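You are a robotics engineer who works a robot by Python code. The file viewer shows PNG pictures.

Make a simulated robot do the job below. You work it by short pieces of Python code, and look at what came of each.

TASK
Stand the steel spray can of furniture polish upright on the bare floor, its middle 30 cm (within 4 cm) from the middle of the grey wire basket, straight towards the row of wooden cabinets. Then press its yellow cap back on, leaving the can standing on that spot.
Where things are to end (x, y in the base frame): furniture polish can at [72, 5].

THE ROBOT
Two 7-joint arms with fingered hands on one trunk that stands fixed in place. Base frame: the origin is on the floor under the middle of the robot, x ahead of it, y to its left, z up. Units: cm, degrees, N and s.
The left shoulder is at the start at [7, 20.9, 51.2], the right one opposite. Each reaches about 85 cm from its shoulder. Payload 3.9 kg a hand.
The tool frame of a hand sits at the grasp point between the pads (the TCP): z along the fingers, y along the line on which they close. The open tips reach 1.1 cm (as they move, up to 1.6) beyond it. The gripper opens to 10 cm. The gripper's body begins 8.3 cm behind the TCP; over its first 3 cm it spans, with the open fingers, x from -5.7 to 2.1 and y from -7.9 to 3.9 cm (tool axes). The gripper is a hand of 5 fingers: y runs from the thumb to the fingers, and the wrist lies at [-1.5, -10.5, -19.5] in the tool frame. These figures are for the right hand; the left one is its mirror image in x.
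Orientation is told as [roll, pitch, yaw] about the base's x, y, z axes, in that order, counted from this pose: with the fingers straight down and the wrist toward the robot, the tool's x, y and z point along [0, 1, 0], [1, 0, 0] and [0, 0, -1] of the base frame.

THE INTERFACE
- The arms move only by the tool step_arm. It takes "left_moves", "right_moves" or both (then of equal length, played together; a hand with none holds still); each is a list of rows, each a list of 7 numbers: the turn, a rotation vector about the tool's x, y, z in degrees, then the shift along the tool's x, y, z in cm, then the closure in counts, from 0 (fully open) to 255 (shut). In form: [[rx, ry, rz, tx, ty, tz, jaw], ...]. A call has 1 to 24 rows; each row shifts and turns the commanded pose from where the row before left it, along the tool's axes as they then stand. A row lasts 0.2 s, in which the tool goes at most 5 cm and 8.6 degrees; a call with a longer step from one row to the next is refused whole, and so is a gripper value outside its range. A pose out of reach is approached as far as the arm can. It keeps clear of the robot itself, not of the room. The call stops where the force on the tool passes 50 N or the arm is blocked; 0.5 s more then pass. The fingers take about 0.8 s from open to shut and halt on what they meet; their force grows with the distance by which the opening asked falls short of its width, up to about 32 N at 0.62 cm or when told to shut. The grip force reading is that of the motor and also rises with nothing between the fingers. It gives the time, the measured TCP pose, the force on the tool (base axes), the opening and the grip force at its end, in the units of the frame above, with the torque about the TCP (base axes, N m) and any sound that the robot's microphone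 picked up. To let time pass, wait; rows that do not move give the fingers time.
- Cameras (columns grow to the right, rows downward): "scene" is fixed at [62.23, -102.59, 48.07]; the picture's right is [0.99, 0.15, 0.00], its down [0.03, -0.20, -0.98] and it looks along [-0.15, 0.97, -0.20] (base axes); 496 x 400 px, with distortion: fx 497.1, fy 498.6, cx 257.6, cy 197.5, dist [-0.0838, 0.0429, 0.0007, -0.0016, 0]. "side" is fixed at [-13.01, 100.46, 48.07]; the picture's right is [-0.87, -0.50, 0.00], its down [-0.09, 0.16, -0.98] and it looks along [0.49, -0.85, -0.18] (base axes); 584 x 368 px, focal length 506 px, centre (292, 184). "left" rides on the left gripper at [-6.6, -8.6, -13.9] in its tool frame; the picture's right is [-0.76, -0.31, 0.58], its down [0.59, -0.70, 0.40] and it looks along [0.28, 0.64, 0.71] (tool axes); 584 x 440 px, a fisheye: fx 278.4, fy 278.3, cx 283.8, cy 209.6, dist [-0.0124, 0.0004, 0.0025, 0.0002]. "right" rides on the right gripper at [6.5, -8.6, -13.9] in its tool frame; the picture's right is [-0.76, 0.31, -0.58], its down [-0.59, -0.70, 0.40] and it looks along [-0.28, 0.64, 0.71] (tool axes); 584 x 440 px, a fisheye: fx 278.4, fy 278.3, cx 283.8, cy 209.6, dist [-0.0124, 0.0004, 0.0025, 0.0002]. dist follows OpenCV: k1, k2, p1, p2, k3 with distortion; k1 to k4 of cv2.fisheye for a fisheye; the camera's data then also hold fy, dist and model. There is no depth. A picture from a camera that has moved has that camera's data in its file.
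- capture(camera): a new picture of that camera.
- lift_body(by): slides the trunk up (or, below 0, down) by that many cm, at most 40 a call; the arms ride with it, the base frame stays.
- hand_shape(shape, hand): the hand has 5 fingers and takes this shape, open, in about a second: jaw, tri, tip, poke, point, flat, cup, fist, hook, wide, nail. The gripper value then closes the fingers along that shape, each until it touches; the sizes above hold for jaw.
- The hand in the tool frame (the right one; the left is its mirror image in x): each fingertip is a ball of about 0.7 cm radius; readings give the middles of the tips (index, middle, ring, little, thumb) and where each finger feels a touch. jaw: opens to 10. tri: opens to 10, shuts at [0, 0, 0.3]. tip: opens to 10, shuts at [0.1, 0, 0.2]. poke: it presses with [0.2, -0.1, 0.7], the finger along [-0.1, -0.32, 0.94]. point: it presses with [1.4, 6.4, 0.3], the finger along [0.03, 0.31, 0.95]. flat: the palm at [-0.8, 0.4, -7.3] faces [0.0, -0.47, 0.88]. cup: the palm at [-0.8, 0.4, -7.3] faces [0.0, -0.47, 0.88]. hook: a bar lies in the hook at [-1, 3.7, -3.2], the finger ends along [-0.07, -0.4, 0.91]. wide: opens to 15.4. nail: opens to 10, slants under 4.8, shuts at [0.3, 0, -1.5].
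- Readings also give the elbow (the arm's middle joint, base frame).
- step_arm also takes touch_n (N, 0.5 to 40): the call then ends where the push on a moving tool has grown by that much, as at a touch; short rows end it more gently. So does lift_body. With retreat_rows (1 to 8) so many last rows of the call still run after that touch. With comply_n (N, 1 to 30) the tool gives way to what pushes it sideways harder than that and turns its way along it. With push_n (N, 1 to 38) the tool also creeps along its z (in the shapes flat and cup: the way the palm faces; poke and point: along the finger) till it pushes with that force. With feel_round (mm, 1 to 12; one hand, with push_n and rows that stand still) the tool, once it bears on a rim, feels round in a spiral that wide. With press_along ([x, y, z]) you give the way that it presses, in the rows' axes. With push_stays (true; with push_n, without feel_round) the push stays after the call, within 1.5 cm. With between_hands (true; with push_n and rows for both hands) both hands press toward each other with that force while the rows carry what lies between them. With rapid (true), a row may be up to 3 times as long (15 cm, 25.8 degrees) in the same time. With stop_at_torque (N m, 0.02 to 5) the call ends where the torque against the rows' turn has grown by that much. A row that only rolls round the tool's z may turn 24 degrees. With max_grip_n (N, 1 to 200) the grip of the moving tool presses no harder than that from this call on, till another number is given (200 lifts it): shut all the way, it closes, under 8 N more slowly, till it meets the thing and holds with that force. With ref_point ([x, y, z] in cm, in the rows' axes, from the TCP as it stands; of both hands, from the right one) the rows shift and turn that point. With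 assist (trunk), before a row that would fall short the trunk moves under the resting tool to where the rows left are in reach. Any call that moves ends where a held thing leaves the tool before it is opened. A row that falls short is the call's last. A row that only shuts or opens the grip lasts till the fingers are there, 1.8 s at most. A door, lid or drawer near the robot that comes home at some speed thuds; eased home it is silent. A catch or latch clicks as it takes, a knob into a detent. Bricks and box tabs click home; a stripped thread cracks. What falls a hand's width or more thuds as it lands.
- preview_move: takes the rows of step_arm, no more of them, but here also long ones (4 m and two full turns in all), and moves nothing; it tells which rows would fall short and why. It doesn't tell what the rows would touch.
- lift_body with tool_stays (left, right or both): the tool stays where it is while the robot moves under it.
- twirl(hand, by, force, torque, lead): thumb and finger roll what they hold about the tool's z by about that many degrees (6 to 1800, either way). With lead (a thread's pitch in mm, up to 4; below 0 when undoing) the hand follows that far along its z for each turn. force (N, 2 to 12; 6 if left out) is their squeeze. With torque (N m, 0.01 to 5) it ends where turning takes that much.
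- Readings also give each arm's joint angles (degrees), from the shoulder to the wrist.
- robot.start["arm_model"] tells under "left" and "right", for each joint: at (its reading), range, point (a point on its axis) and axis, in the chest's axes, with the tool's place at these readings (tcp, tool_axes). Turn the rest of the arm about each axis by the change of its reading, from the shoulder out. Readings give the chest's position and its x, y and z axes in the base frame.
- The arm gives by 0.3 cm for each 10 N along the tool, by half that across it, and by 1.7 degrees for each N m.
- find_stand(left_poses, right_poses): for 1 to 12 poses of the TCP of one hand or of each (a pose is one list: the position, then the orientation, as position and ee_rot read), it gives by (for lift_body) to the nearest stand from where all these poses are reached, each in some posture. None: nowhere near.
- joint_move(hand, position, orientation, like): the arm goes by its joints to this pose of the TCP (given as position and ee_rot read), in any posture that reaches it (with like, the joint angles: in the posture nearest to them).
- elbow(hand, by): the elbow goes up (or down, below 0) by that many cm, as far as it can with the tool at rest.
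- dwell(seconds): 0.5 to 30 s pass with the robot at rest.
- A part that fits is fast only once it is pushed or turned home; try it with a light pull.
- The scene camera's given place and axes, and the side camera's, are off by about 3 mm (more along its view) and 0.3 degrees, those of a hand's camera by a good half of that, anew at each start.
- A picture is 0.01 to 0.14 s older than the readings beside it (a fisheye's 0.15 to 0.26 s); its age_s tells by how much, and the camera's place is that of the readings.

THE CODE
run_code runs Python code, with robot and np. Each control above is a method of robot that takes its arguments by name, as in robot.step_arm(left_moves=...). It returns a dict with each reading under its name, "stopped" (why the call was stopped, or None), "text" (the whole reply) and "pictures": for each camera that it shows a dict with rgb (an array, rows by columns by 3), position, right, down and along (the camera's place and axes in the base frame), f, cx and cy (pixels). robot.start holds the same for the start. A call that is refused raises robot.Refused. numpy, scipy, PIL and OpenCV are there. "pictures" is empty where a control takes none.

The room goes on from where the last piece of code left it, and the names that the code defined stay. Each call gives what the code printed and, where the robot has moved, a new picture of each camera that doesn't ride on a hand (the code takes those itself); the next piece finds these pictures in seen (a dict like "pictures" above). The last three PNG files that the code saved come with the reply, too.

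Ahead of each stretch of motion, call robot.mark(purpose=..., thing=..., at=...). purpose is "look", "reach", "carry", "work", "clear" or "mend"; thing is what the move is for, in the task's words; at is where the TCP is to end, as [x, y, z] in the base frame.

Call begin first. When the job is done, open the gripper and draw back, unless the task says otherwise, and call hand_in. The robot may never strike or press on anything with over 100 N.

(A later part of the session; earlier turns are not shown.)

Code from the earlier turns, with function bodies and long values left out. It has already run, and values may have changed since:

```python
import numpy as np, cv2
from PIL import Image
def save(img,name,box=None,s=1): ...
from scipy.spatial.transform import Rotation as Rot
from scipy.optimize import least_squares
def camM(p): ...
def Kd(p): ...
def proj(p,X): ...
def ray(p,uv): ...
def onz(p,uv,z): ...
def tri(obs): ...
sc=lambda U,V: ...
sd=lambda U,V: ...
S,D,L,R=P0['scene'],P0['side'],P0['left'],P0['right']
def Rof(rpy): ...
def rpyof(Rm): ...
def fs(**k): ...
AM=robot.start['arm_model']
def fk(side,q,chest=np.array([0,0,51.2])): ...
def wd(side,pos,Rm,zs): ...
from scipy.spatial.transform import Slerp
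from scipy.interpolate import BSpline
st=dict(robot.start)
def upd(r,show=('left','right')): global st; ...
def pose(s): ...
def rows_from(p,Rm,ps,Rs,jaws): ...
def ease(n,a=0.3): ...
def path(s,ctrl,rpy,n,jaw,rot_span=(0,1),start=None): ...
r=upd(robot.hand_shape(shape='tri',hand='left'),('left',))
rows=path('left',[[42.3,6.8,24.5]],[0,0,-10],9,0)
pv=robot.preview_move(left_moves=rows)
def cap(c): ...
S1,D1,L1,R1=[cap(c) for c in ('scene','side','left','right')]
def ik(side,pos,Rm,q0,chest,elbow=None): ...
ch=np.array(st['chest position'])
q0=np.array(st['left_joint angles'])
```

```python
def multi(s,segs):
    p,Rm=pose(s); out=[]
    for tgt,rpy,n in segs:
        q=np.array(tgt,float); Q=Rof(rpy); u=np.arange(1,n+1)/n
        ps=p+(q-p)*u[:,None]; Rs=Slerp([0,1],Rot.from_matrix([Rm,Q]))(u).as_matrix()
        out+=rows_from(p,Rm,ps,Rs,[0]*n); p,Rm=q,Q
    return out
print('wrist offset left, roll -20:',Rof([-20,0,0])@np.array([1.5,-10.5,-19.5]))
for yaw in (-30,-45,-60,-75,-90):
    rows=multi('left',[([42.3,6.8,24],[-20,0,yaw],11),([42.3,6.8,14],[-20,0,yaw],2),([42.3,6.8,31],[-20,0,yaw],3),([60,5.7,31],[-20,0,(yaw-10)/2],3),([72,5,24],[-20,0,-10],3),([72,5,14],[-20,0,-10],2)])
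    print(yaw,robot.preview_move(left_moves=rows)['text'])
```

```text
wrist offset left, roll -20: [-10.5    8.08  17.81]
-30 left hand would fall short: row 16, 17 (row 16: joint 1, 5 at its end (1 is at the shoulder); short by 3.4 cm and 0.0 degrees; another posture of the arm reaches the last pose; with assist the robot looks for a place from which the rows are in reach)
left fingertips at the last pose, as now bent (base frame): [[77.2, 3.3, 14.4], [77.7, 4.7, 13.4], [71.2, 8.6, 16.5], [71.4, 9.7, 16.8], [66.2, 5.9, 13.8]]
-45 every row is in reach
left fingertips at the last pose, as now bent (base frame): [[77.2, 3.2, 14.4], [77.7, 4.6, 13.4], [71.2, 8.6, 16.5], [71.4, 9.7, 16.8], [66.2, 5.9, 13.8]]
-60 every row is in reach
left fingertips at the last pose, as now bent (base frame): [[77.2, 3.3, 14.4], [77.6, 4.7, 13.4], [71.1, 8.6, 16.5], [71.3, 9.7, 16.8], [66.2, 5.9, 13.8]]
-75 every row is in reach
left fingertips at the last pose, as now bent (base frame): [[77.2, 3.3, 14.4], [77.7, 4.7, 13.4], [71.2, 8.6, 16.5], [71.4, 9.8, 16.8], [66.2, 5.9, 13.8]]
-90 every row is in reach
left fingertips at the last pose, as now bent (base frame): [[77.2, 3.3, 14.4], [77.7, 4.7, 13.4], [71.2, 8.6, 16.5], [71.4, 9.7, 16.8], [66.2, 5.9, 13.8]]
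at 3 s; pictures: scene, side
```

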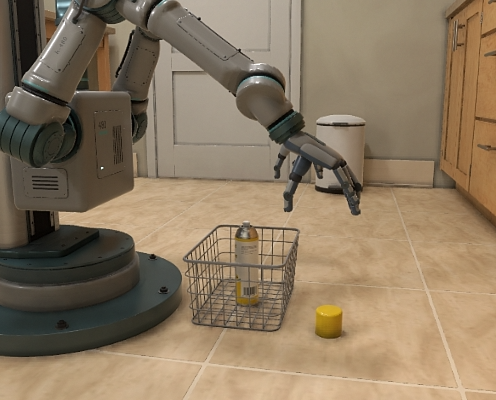

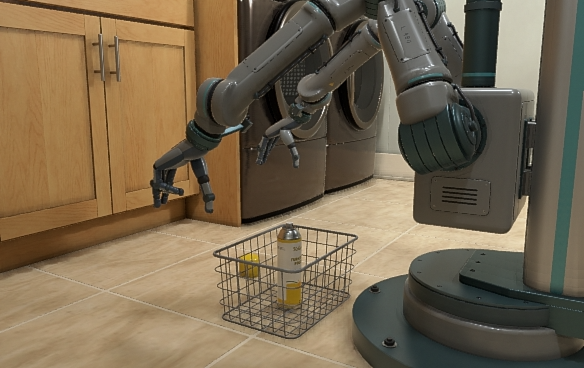

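```python
rows=path('left',[[42.25,6.8,27],[42.25,6.8,22.5]],[-20,0,-55],12,0,rot_span=(0,0.97))
print(np.abs(np.array(rows)[:,:3]).max(),np.linalg.norm(np.array(rows)[:,:3],axis=1).max(),np.linalg.norm(np.array(rows)[:,3:6],axis=1).max())
pv=robot.preview_move(left_moves=rows)['text']; print(pv)
assert 'every row' in pv
r=upd(robot.step_arm(left_moves=rows),('left',))
print(r['left_joint angles'],r['left_fingertips'])
S2,D2,L2,R2=[cap(c) for c in ('scene','side','left','right')]
save(L2['rgb'],'a.png',None,2)
save(S2['rgb'],'b.png',(190,140,310,320),5)
save(D2['rgb'],'c.png',(230,140,350,320),5)
```

```text
7.139 7.58156148824238 3.082017318251148
every row is in reach
left fingertips at the last pose, as now bent (base frame): [[44.7, 1.9, 22.9], [46.0, 2.6, 21.9], [44.2, 10.0, 25.0], [45.2, 10.7, 25.3], [38.8, 11.6, 22.3]]
t 5.5 stopped None
  left [42.2, 6.72, 22.57] [-20.2, -0.1, -55.0] F [0.8, 0.6, 0.4] T [-0.03, 0.02, 0.02] w 10.0 gf 0.1
   | left joints allow a turn about the tool's z of: [60.0, -30.0]
   | trunk travel left (down, up): [-5.4, 78.6]
   | chest position: [-0.02, -0.02, 41.24]
[156.3, 0.7, 1.6, 121.8, -131.0, 52.7, 68.4] [[-0.77, 5.52, 0.01], [0.95, 5.69, 0.43], [2.29, -1.71, -4.09], [3.31, -1.55, -4.89], [0.04, -5.78, 0.34]]
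at 5 s; pictures: scene, side, a.png, b.png, c.png
```

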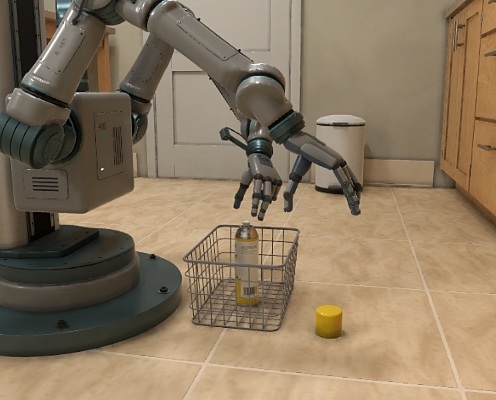

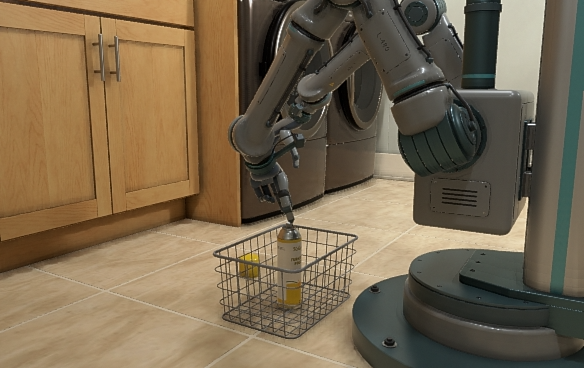

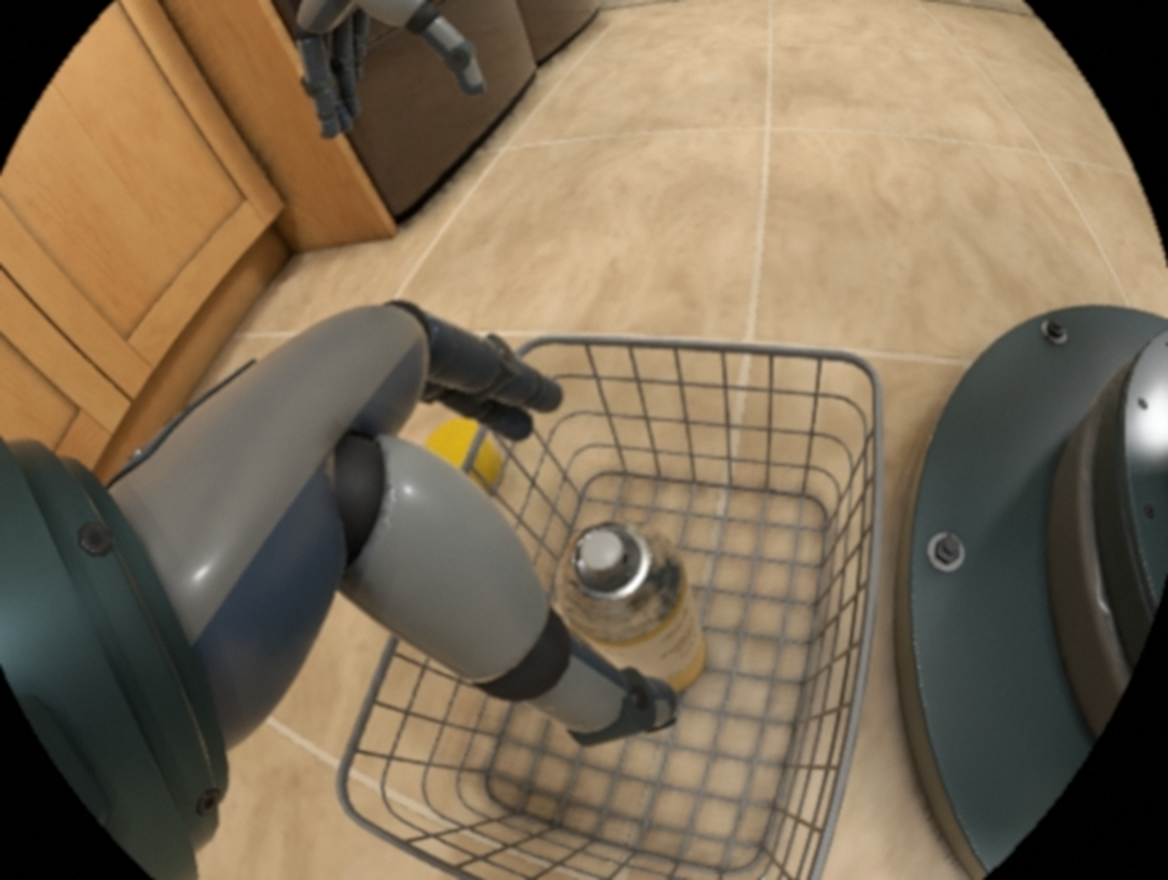

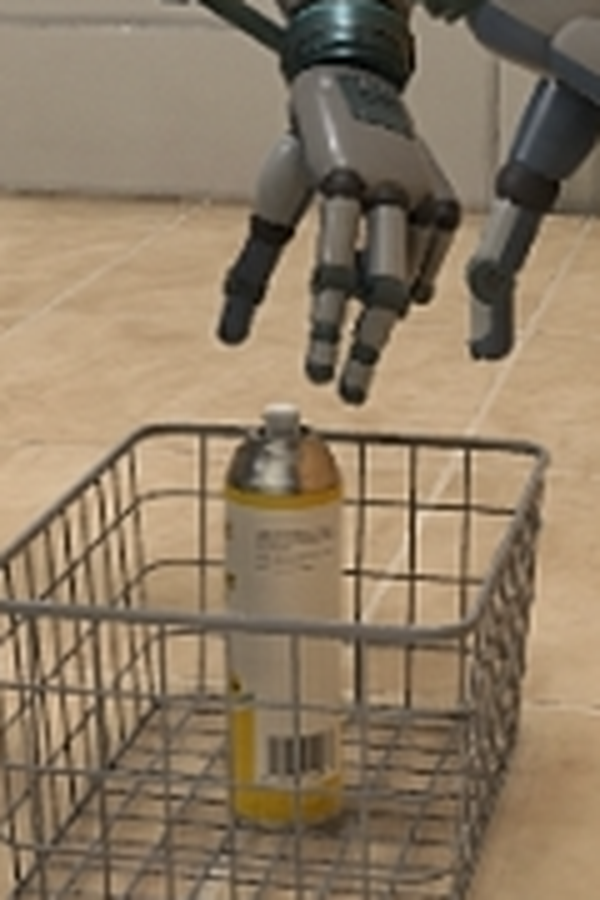

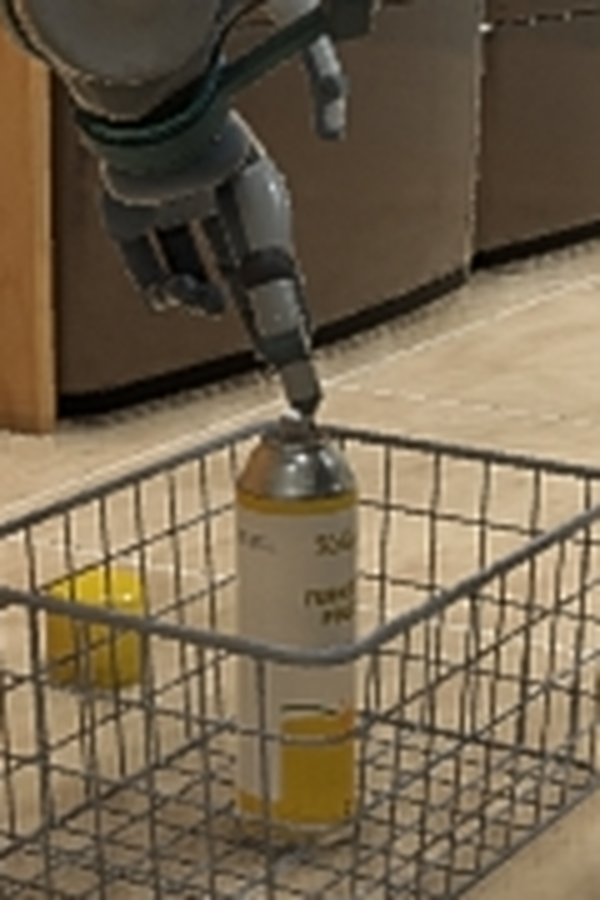

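```python
from PIL import ImageDraw
def circ(c,r,n=48,ax=(0,0,1)):
    ax=np.array(ax,float);ax/=np.linalg.norm(ax);u=np.cross(ax,[0,1,0]);u/=np.linalg.norm(u);v=np.cross(ax,u)
    a=np.linspace(0,2*np.pi,n,endpoint=False); return np.array(c)+r*(np.outer(np.cos(a),u)+np.outer(np.sin(a),v))
def over(p,name,box,s,sets):
    im=Image.fromarray(p['rgb'].astype(np.uint8)).crop(box); im=im.resize((im.width*s,im.height*s),Image.BICUBIC); d=ImageDraw.Draw(im)
    for X,col in sets:
        for u,v in (proj(p,X)+.5-np.array(box[:2]))*s: d.ellipse([u-1.5,v-1.5,u+1.5,v+1.5],fill=col)
    if name: im.save(name)
    return im
def tips(s):
    p,Rm=pose(s); return p+np.array(st[s+'_fingertips'])@Rm.T
print(onz(L2,np.array([601,548])/2-.5,19.7))
print(tri([(L2,np.array([601,548])/2-.5),(S,sc(458,130)),(D,sd(569,106))]))
c=np.array([42.2,6.8,0])
sets=[(circ(c+[0,0,19.75],0.75),'red'),(circ(c+[0,0,16.05],2.65),'red'),(circ(c+[0,0,0.4],2.65),'red'),(circ(c+[0,0,18.7],1.4),'blue'),(tips('left'),'lime')]
over(L2,'a.png',(240,180,370,380),6,sets)
over(S2,'b.png',(220,195,280,315),8,sets)
over(D2,'c.png',(260,195,320,315),8,sets)
```

```text
[42.24  6.28 19.7 ]
(array([42.22,  6.45, 19.8 ]), [array([-0.66,  1.57]), array([-1.38,  1.69]), array([-1.12, -1.89])])
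at 5 s; pictures: a.png, b.png, c.png
```

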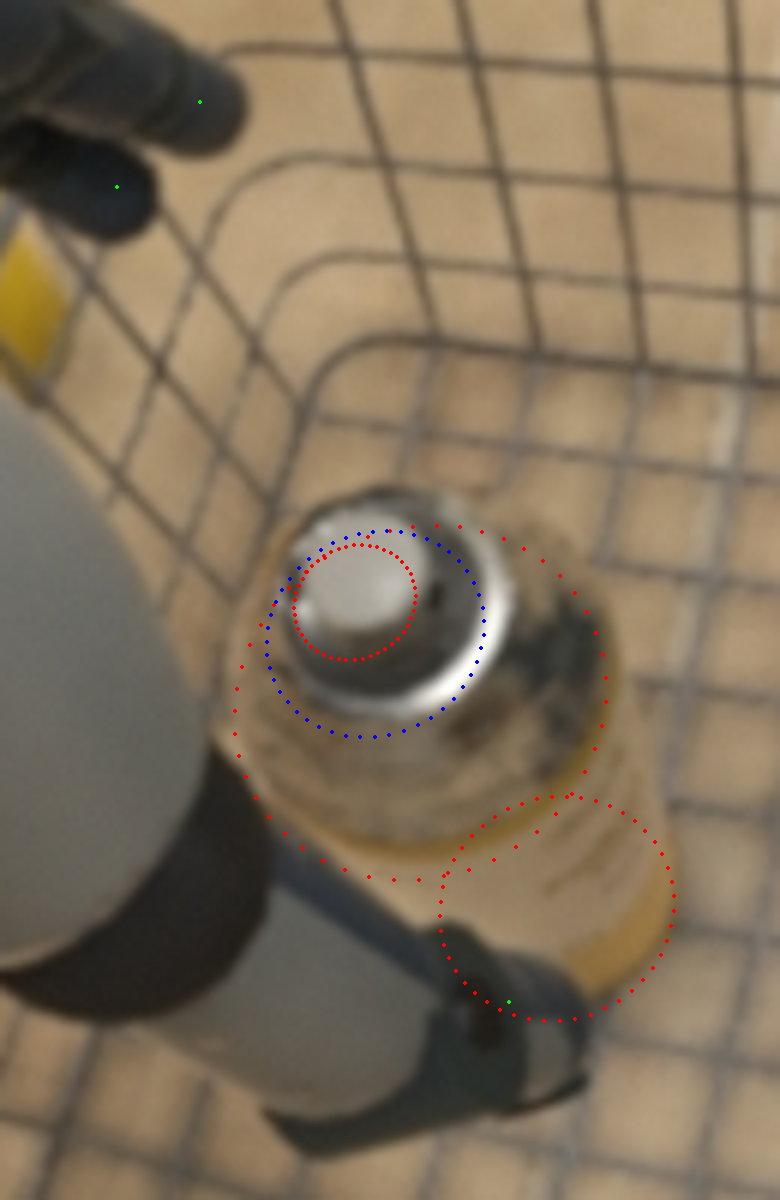

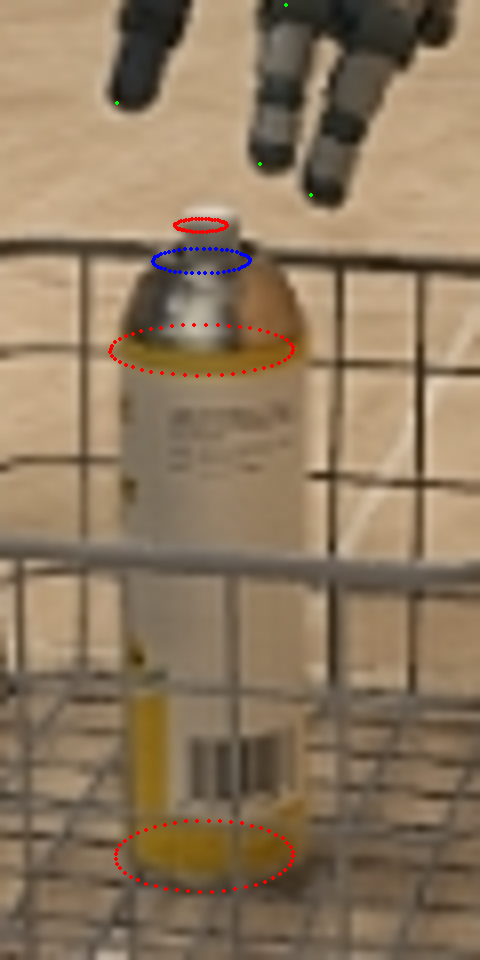

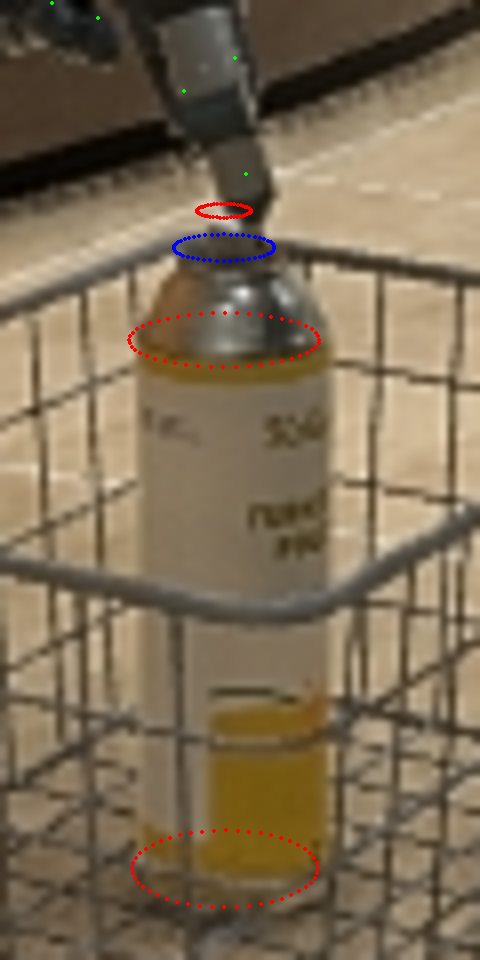

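```python
rows=path('left',[[42.15,6.32,20],[42.15,6.32,13.8]],[-20,0,-55],7,[0,50])
print(robot.preview_move(left_moves=rows)['text'])
r=upd(robot.step_arm(left_moves=rows),('left',))
if not r['stopped'] and np.linalg.norm(np.array(r['left_position'])-[42.15,6.32,13.8])<0.35:
    r=upd(robot.step_arm(left_moves=[[0]*6+[j] for j in (85,110,255)],max_grip_n=25),('left',))
print(r['text'])
S3,D3,L3=[cap(c) for c in ('scene','side','left')]
save(L3['rgb'],'a.png',None,2)
save(S3['rgb'],'b.png',(200,170,300,320),6)
save(D3['rgb'],'c.png',(240,170,340,320),6)
```

```text
every row is in reach
left fingertips at the last pose, as now bent (base frame): [[44.7, 1.6, 14.1], [46.0, 2.2, 13.2], [44.1, 9.9, 16.9], [45.2, 10.5, 17.3], [38.8, 11.2, 13.6]]
t 7.2 stopped None
  left [42.36, 6.56, 13.76] [-19.6, 0.2, -55.0] F [-0.5, 0.2, -0.3] T [0.02, -0.02, 0.01] w 7.88 gf 0.1
   | left joints allow a turn about the tool's z of: [80.0, -120.0]
   | trunk travel left (down, up): [-5.4, 78.6]
   | chest position: [-0.02, -0.02, 41.25]
t 9.2 stopped None
  left [42.35, 6.59, 13.75] [-19.6, 0.3, -55.2] F [0.2, 0.8, 3.1] T [0.17, 0.07, -0.03] w 4.79 gf 25.2
   | left joints allow a turn about the tool's z of: [80.0, -120.0]
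   | trunk travel left (down, up): [-5.4, 78.6]
   | chest position: [-0.03, -0.02, 41.26]
clock: 9.2
left_position: [42.35, 6.59, 13.75]
left_ee_rot: [-19.6, 0.3, -55.2]
left_contact_force: [0.2, 0.8, 3.1]
left_mean force: [0.38, 0.15, 0.29]
left_torque: [0.17, 0.07, -0.03]
left_grip_width: 4.79
left_finger_force: 25.2
left_shape: tri
left_fingertips: [[-0.9, 3.16, 0.38], [0.92, 3.14, 0.31], [2.29, -2.05, -5.0], [3.09, -1.8, -5.9], [-0.14, -3.28, 0.35]]
left_touch: [[-0.74, 2.8, 0.28], [0.95, 2.71, 0.4], -, -, [-0.14, -2.8, 0.24]]
left_joint angles: [140.8, 4.8, 4.1, 118.9, -120.1, 42.1, 56.3]
left_elbow: [27.43, 22.77, 61.66]
right_position: [60.02, -17.4, 29.26]
right_ee_rot: [0.0, 0.0, 3.8]
right_contact_force: [-1.0, 0.1, 0.6]
right_mean force: [-0.09, -0.15, 0.06]
right_torque: [-0.01, 0.02, -0.04]
right_grip_width: 10.0
right_finger_force: 0.1
right_shape: jaw
right_fingertips: [[0.61, 5.53, -0.03], [-1.05, 5.77, 0.41], [-2.78, 5.69, -0.04], [-4.31, 5.26, -2.1], [0.04, -5.78, 0.36]]
right_joint angles: [157.0, -10.5, -4.6, 104.3, 43.2, -22.1, -26.8]
right_elbow: [20.64, -15.87, 66.35]
left joints allow a turn about the tool's z of: [80.0, -120.0]
trunk travel left (down, up): [-5.4, 78.6]
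chest position: [-0.03, -0.02, 41.26]
chest axes: [[1.0, 0.0, 0.0002], [0.0, 1.0, 0.0001], [-0.0002, -0.0001, 1.0]]
at 9 s; pictures: scene, side, a.png, b.png, c.png
```

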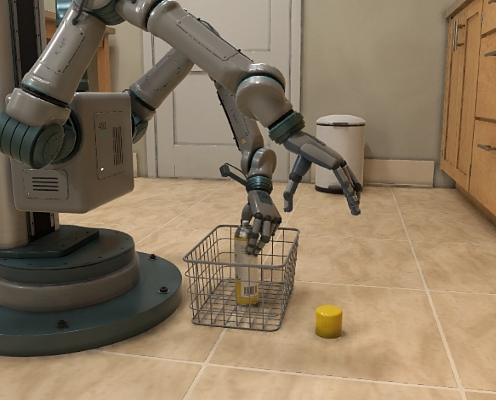

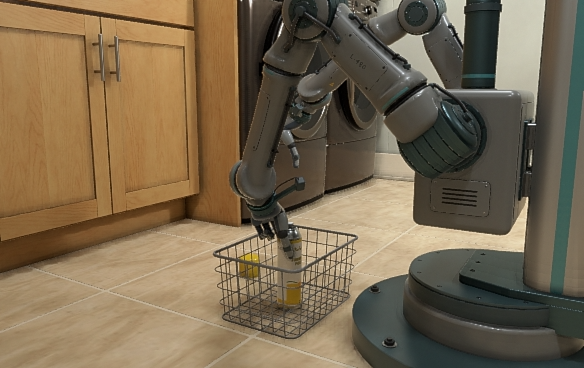

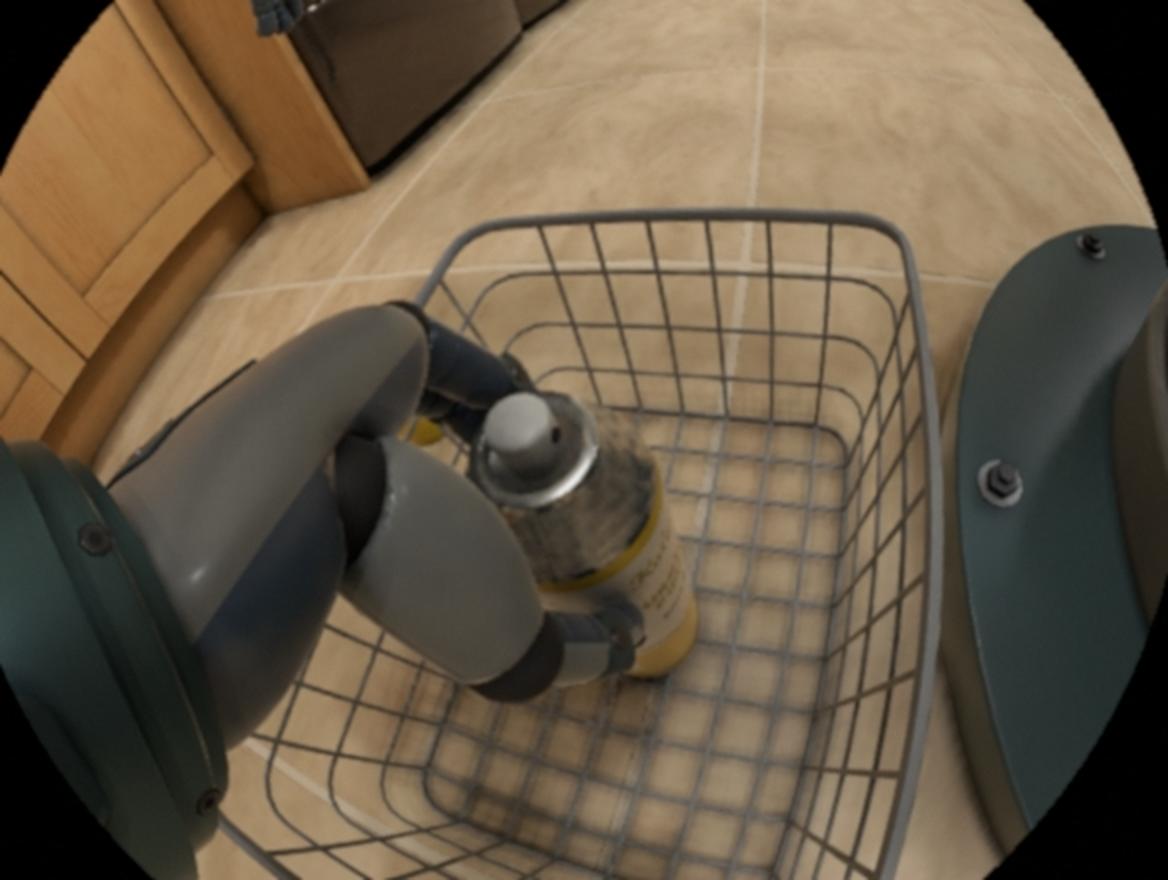

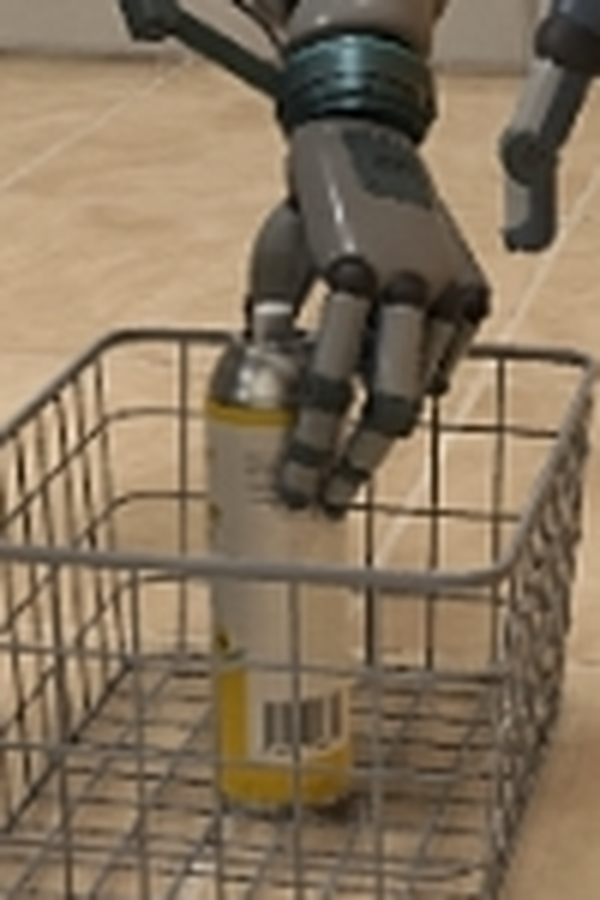

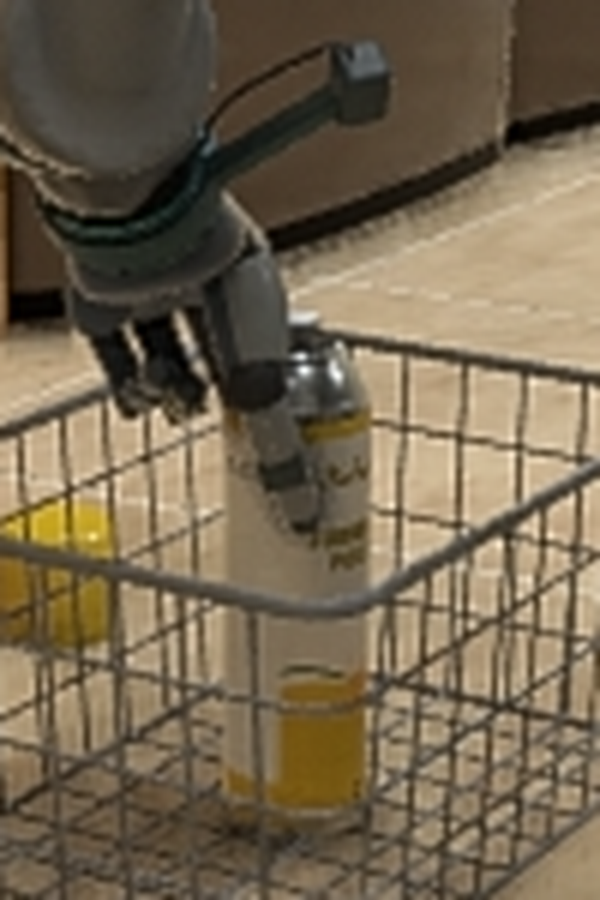

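```python
robot.mark(purpose='carry',thing='spray can of furniture polish',at=[72,5,13.3])
rows=path('left',[[42.35,6.59,24],[42.6,6.55,32.5],[56,5.9,33],[72,5,30],[72,5,15.2]],[-19.7,0.2,-12],24,255,rot_span=(0.27,0.85))
A=np.array(rows); print(np.linalg.norm(A[:,:3],axis=1).max(),np.linalg.norm(A[:,3:6],axis=1).max())
print(path.last)
pv=robot.preview_move(left_moves=rows)['text']; print(pv)
ok=all(p[2]>30.3 for p in path.last if 48<p[0]<58)
print(ok)
if ok and 'every row' in pv:
    r=upd(robot.step_arm(left_moves=rows),('left',)); print(r['left_fingertips'],r['left_touch'],r['left_joint angles'])
    S4,D4,L4,R4=[cap(c) for c in ('scene','side','left','right')]
    save(np.hstack([L4['rgb'],R4['rgb']]),'a.png',None,1.6)
    p=pose('left')[0]
    sets=[(circ([p[0],p[1],p[2]+h],rr),'red') for h,rr in ((6,.75),(2.2,2.65),(-13.3,2.65))]+[(tips('left'),'lime')]
    u,v=proj(S4,p)[0].astype(int); over(S4,'b.png',(u-35,v-45,u+35,v+80),8,sets)
    u,v=proj(D4,p)[0].astype(int); over(D4,'c.png',(u-35,v-45,u+35,v+80),8,sets)
```

```text
4.43210461631943 3.4630250157918296
[[42.35  6.59 13.99]
 [42.35  6.59 14.71]
 [42.35  6.59 15.91]
 [42.35  6.59 17.6 ]
 [42.36  6.59 19.76]
 [42.38  6.59 22.41]
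 [42.42  6.58 25.53]
 [42.55  6.56 28.99]
 [44.54  6.46 31.68]
 [47.84  6.3  32.64]
 [51.3   6.13 32.79]
 [54.75  5.95 32.68]
 [58.2   5.77 32.38]
 [61.62  5.58 31.91]
 [65.02  5.39 31.25]
 [67.97  5.23 29.51]
 [69.98  5.11 26.71]
 [71.06  5.05 23.78]
 [71.59  5.02 21.19]
 [71.85  5.01 19.04]
 [71.95  5.   17.36]
 [71.99  5.   16.16]
 [72.    5.   15.44]
 [72.    5.   15.2 ]]
every row is in reach
left fingertips at the last pose, as now bent (base frame): [[74.8, 3.3, 15.2], [75.0, 5.1, 14.7], [70.7, 9.2, 19.2], [71.1, 10.2, 19.8], [68.6, 5.5, 15.0]]
True
t 14.4 stopped None
  left [71.95, 4.91, 15.23] [-20.1, 0.0, -12.1] F [0.2, 0.8, -2.3] T [0.0, 0.0, -0.01] w 4.82 gf 24.7
   | left joints allow a turn about the tool's z of: [40.0, -10.0]
   | trunk travel left (down, up): [-5.4, 78.6]
   | chest position: [-0.01, -0.02, 41.21]
[[-0.84, 3.25, 0.49], [0.88, 3.13, 0.43], [2.3, -1.91, -5.49], [3.12, -1.65, -6.32], [0.11, -3.23, 0.31]] [[-0.75, 2.83, 0.39], [0.81, 2.79, 0.39], None, None, [-0.04, -2.86, 0.31]] [114.0, -11.8, -7.9, 59.9, -122.4, 35.6, 124.4]
at 14 s; pictures: scene, side, a.png, b.png, c.png
```

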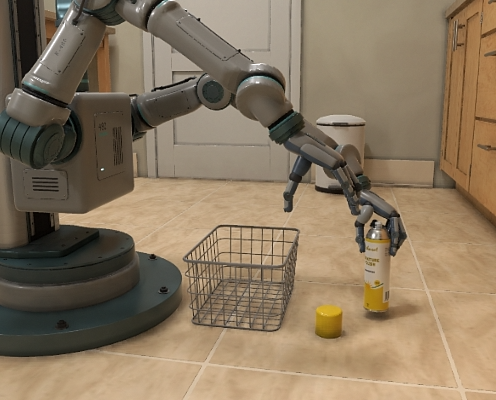

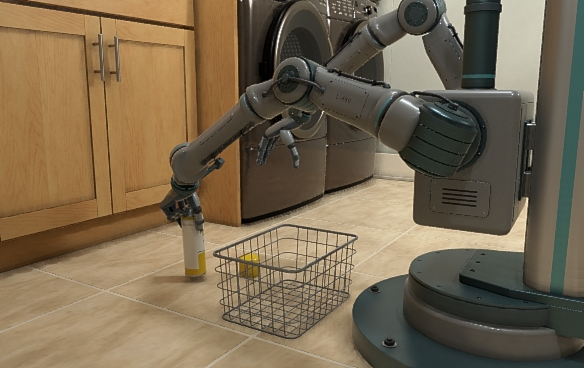

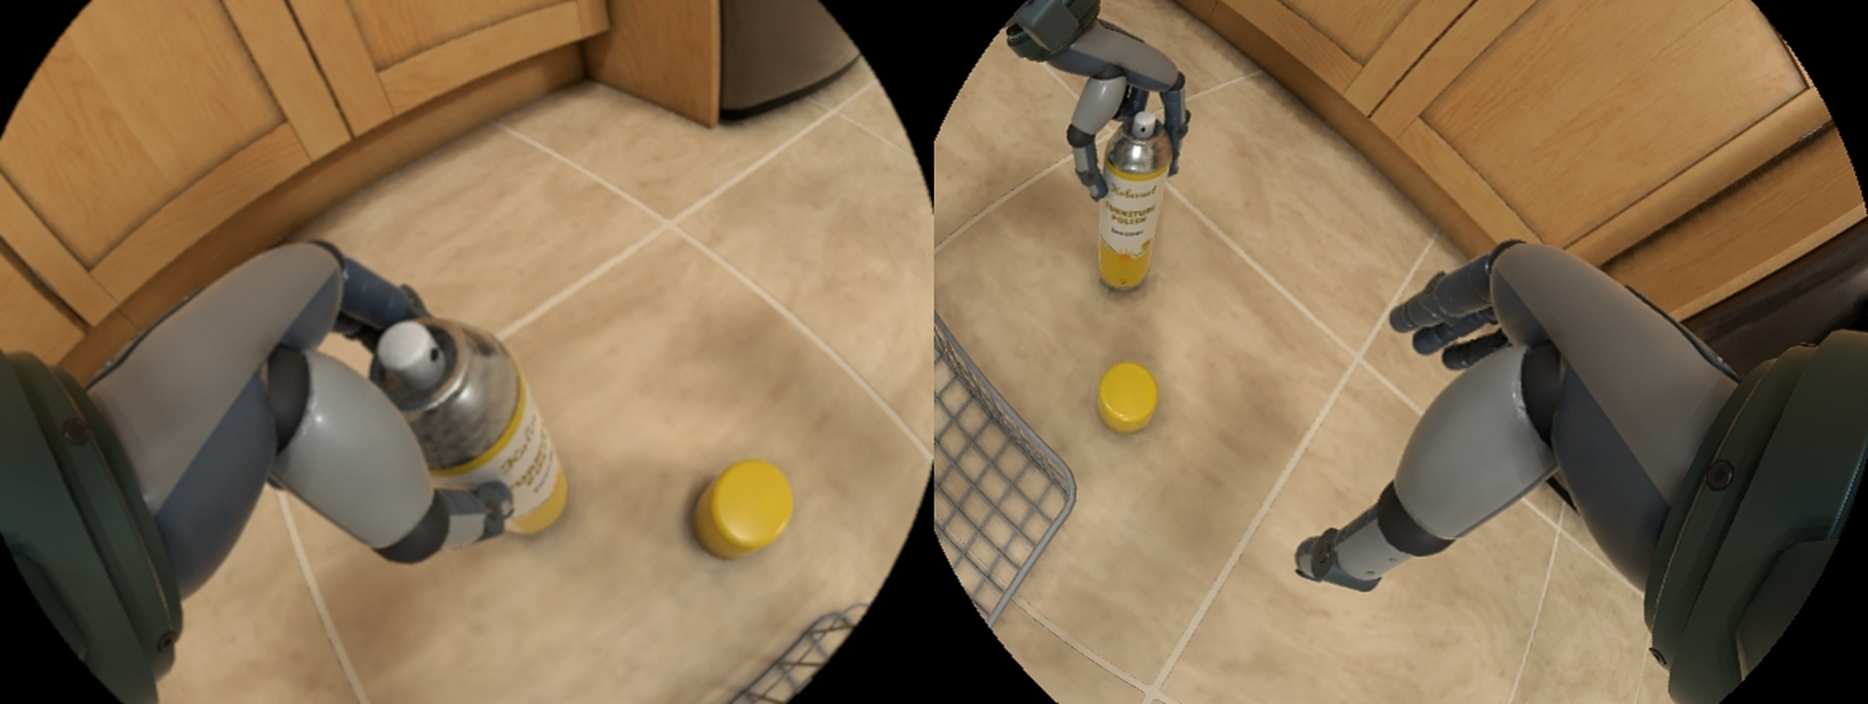

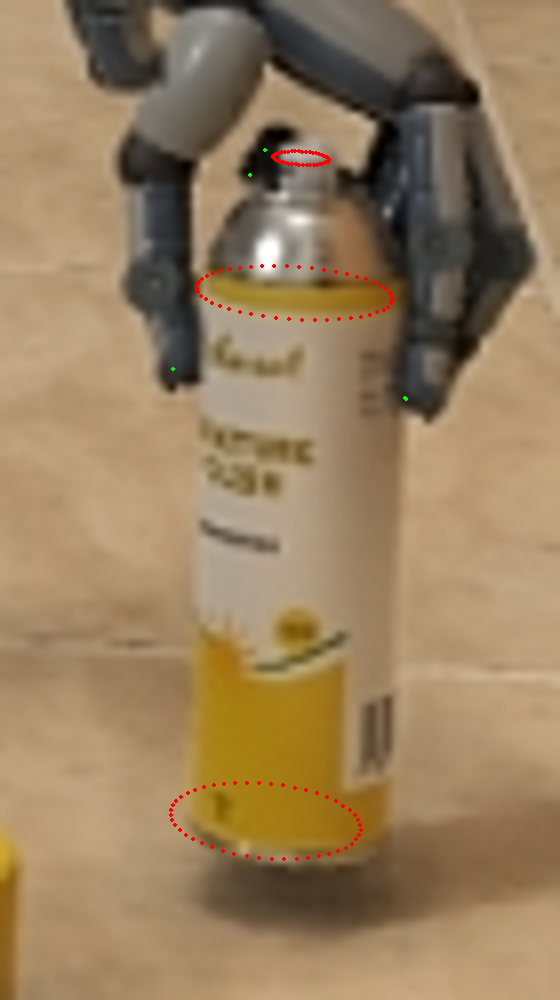

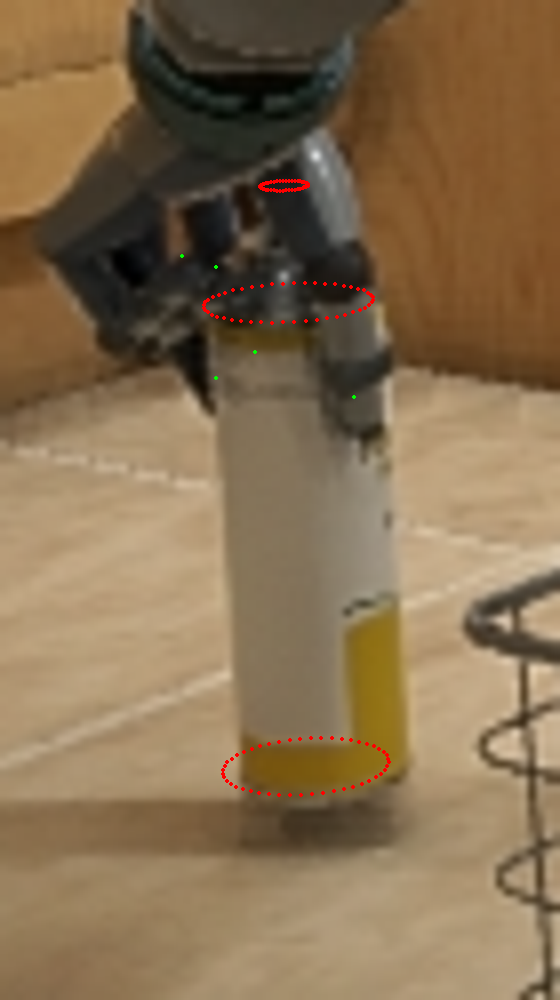

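```python
def cansets(b,ax):
    ax=np.array(ax,float);ax/=np.linalg.norm(ax); b=np.array(b,float)
    return [(circ(b+ax*h,rr,ax=ax),'red') for h,rr in ((19.3,.78),(15.5,2.65),(0,2.65))]
print('nozzle',tri([(L4,np.array([405,345])/1.6-.5),(R4,np.array([1144-584*1.6,119])/1.6-.5)]))
b=[72.3,4.0,1.9]; ax=[-0.028,0.06,1]
over(L4,'a.png',(220,180,370,350),6,cansets(b,ax))
over(R4,'b.png',(85,60,175,195),8,cansets(b,ax))
```

```text
nozzle (array([71.65,  5.14, 21.45]), [array([0.85, 1.37]), array([ 0.43, -0.46])])
at 14 s; pictures: a.png, b.png
```

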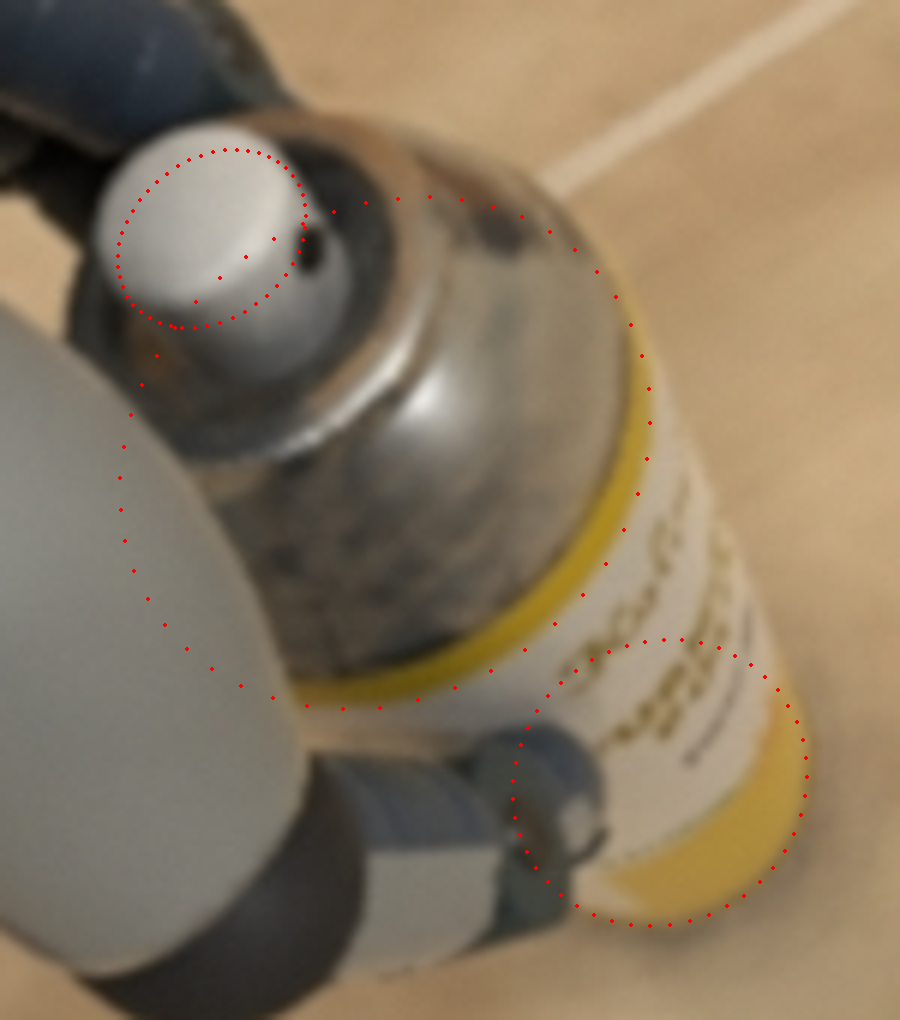

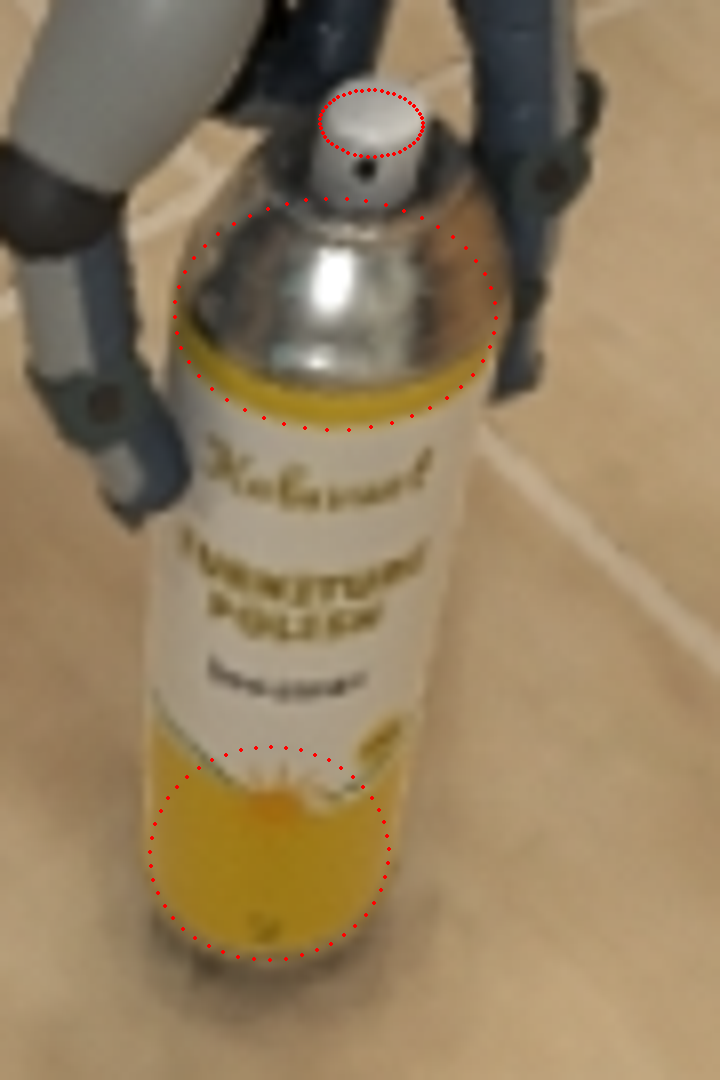

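```python
ax=np.array([-0.031,0.058,1]);ax/=np.linalg.norm(ax)
rv=np.cross(ax,[0,0,1]); Rc=Rot.from_rotvec(rv).as_matrix()
p,Rm=pose('left'); Q=Rc@Rm; print(rpyof(Q))
zs=[14.9,14.4,14.0,13.7,13.45,13.2,12.95,12.7]
fr=[.33,.7,1,1,1,1,1,1]
ps=[np.array([p[0]+(72.05-p[0])*f,p[1]+(5.1-p[1])*f,z]) for z,f in zip(zs,fr)]
Rs=Slerp([0,1],Rot.from_matrix([Rm,Q]))(fr).as_matrix()
rows=rows_from(p,Rm,ps,Rs,[255]*8)
print(robot.preview_move(left_moves=rows)['text'])
r=upd(robot.step_arm(left_moves=rows,touch_n=3),('left',))
S5,D5,L5,R5=[cap(c) for c in ('scene','side','left','right')]
b=[72.0,5.0,0.1]; ax=[0,0,1]
over(L5,'a.png',(220,180,370,350),5,cansets(b,ax))
over(R5,'b.png',(85,60,175,195),7,cansets(b,ax))
u,v=proj(S5,[72,5,14])[0].astype(int); i1=over(S5,None,(u-35,v-45,u+35,v+80),7,cansets(b,ax))
u,v=proj(D5,[72,5,14])[0].astype(int); i2=over(D5,None,(u-35,v-45,u+35,v+80),7,cansets(b,ax))
save(np.hstack([i1,i2]),'c.png')
```

```text
[-17.23   2.43 -12.04]
every row is in reach
left fingertips at the last pose, as now bent (base frame): [[75.0, 3.6, 12.4], [75.2, 5.2, 11.9], [71.1, 9.2, 17.4], [71.5, 10.3, 17.9], [68.8, 5.8, 12.6]]
t 16.4 stopped stopped in row 8 (left hand): the force on the tool changed by as much as was asked; the commanded pose now lies on the row's line, as far along as the tool got
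  left [72.02, 5.12, 13.47] [-17.0, 2.2, -12.0] F [-1.0, -0.7, -2.8] T [-0.01, -0.02, 0.03] w 4.82 gf 25.4
   | left joints allow a turn about the tool's z of: [40.0, -10.0]
   | trunk travel left (down, up): [-5.3, 78.7]
   | chest position: [-0.06, -0.04, 40.97]
   | stopped in row 8 (left hand): the force on the tool changed by as much as was asked; the commanded pose now lies on the row's line, as far along as the tool got
at 16 s; pictures: scene, side, a.png, b.png, c.png
```

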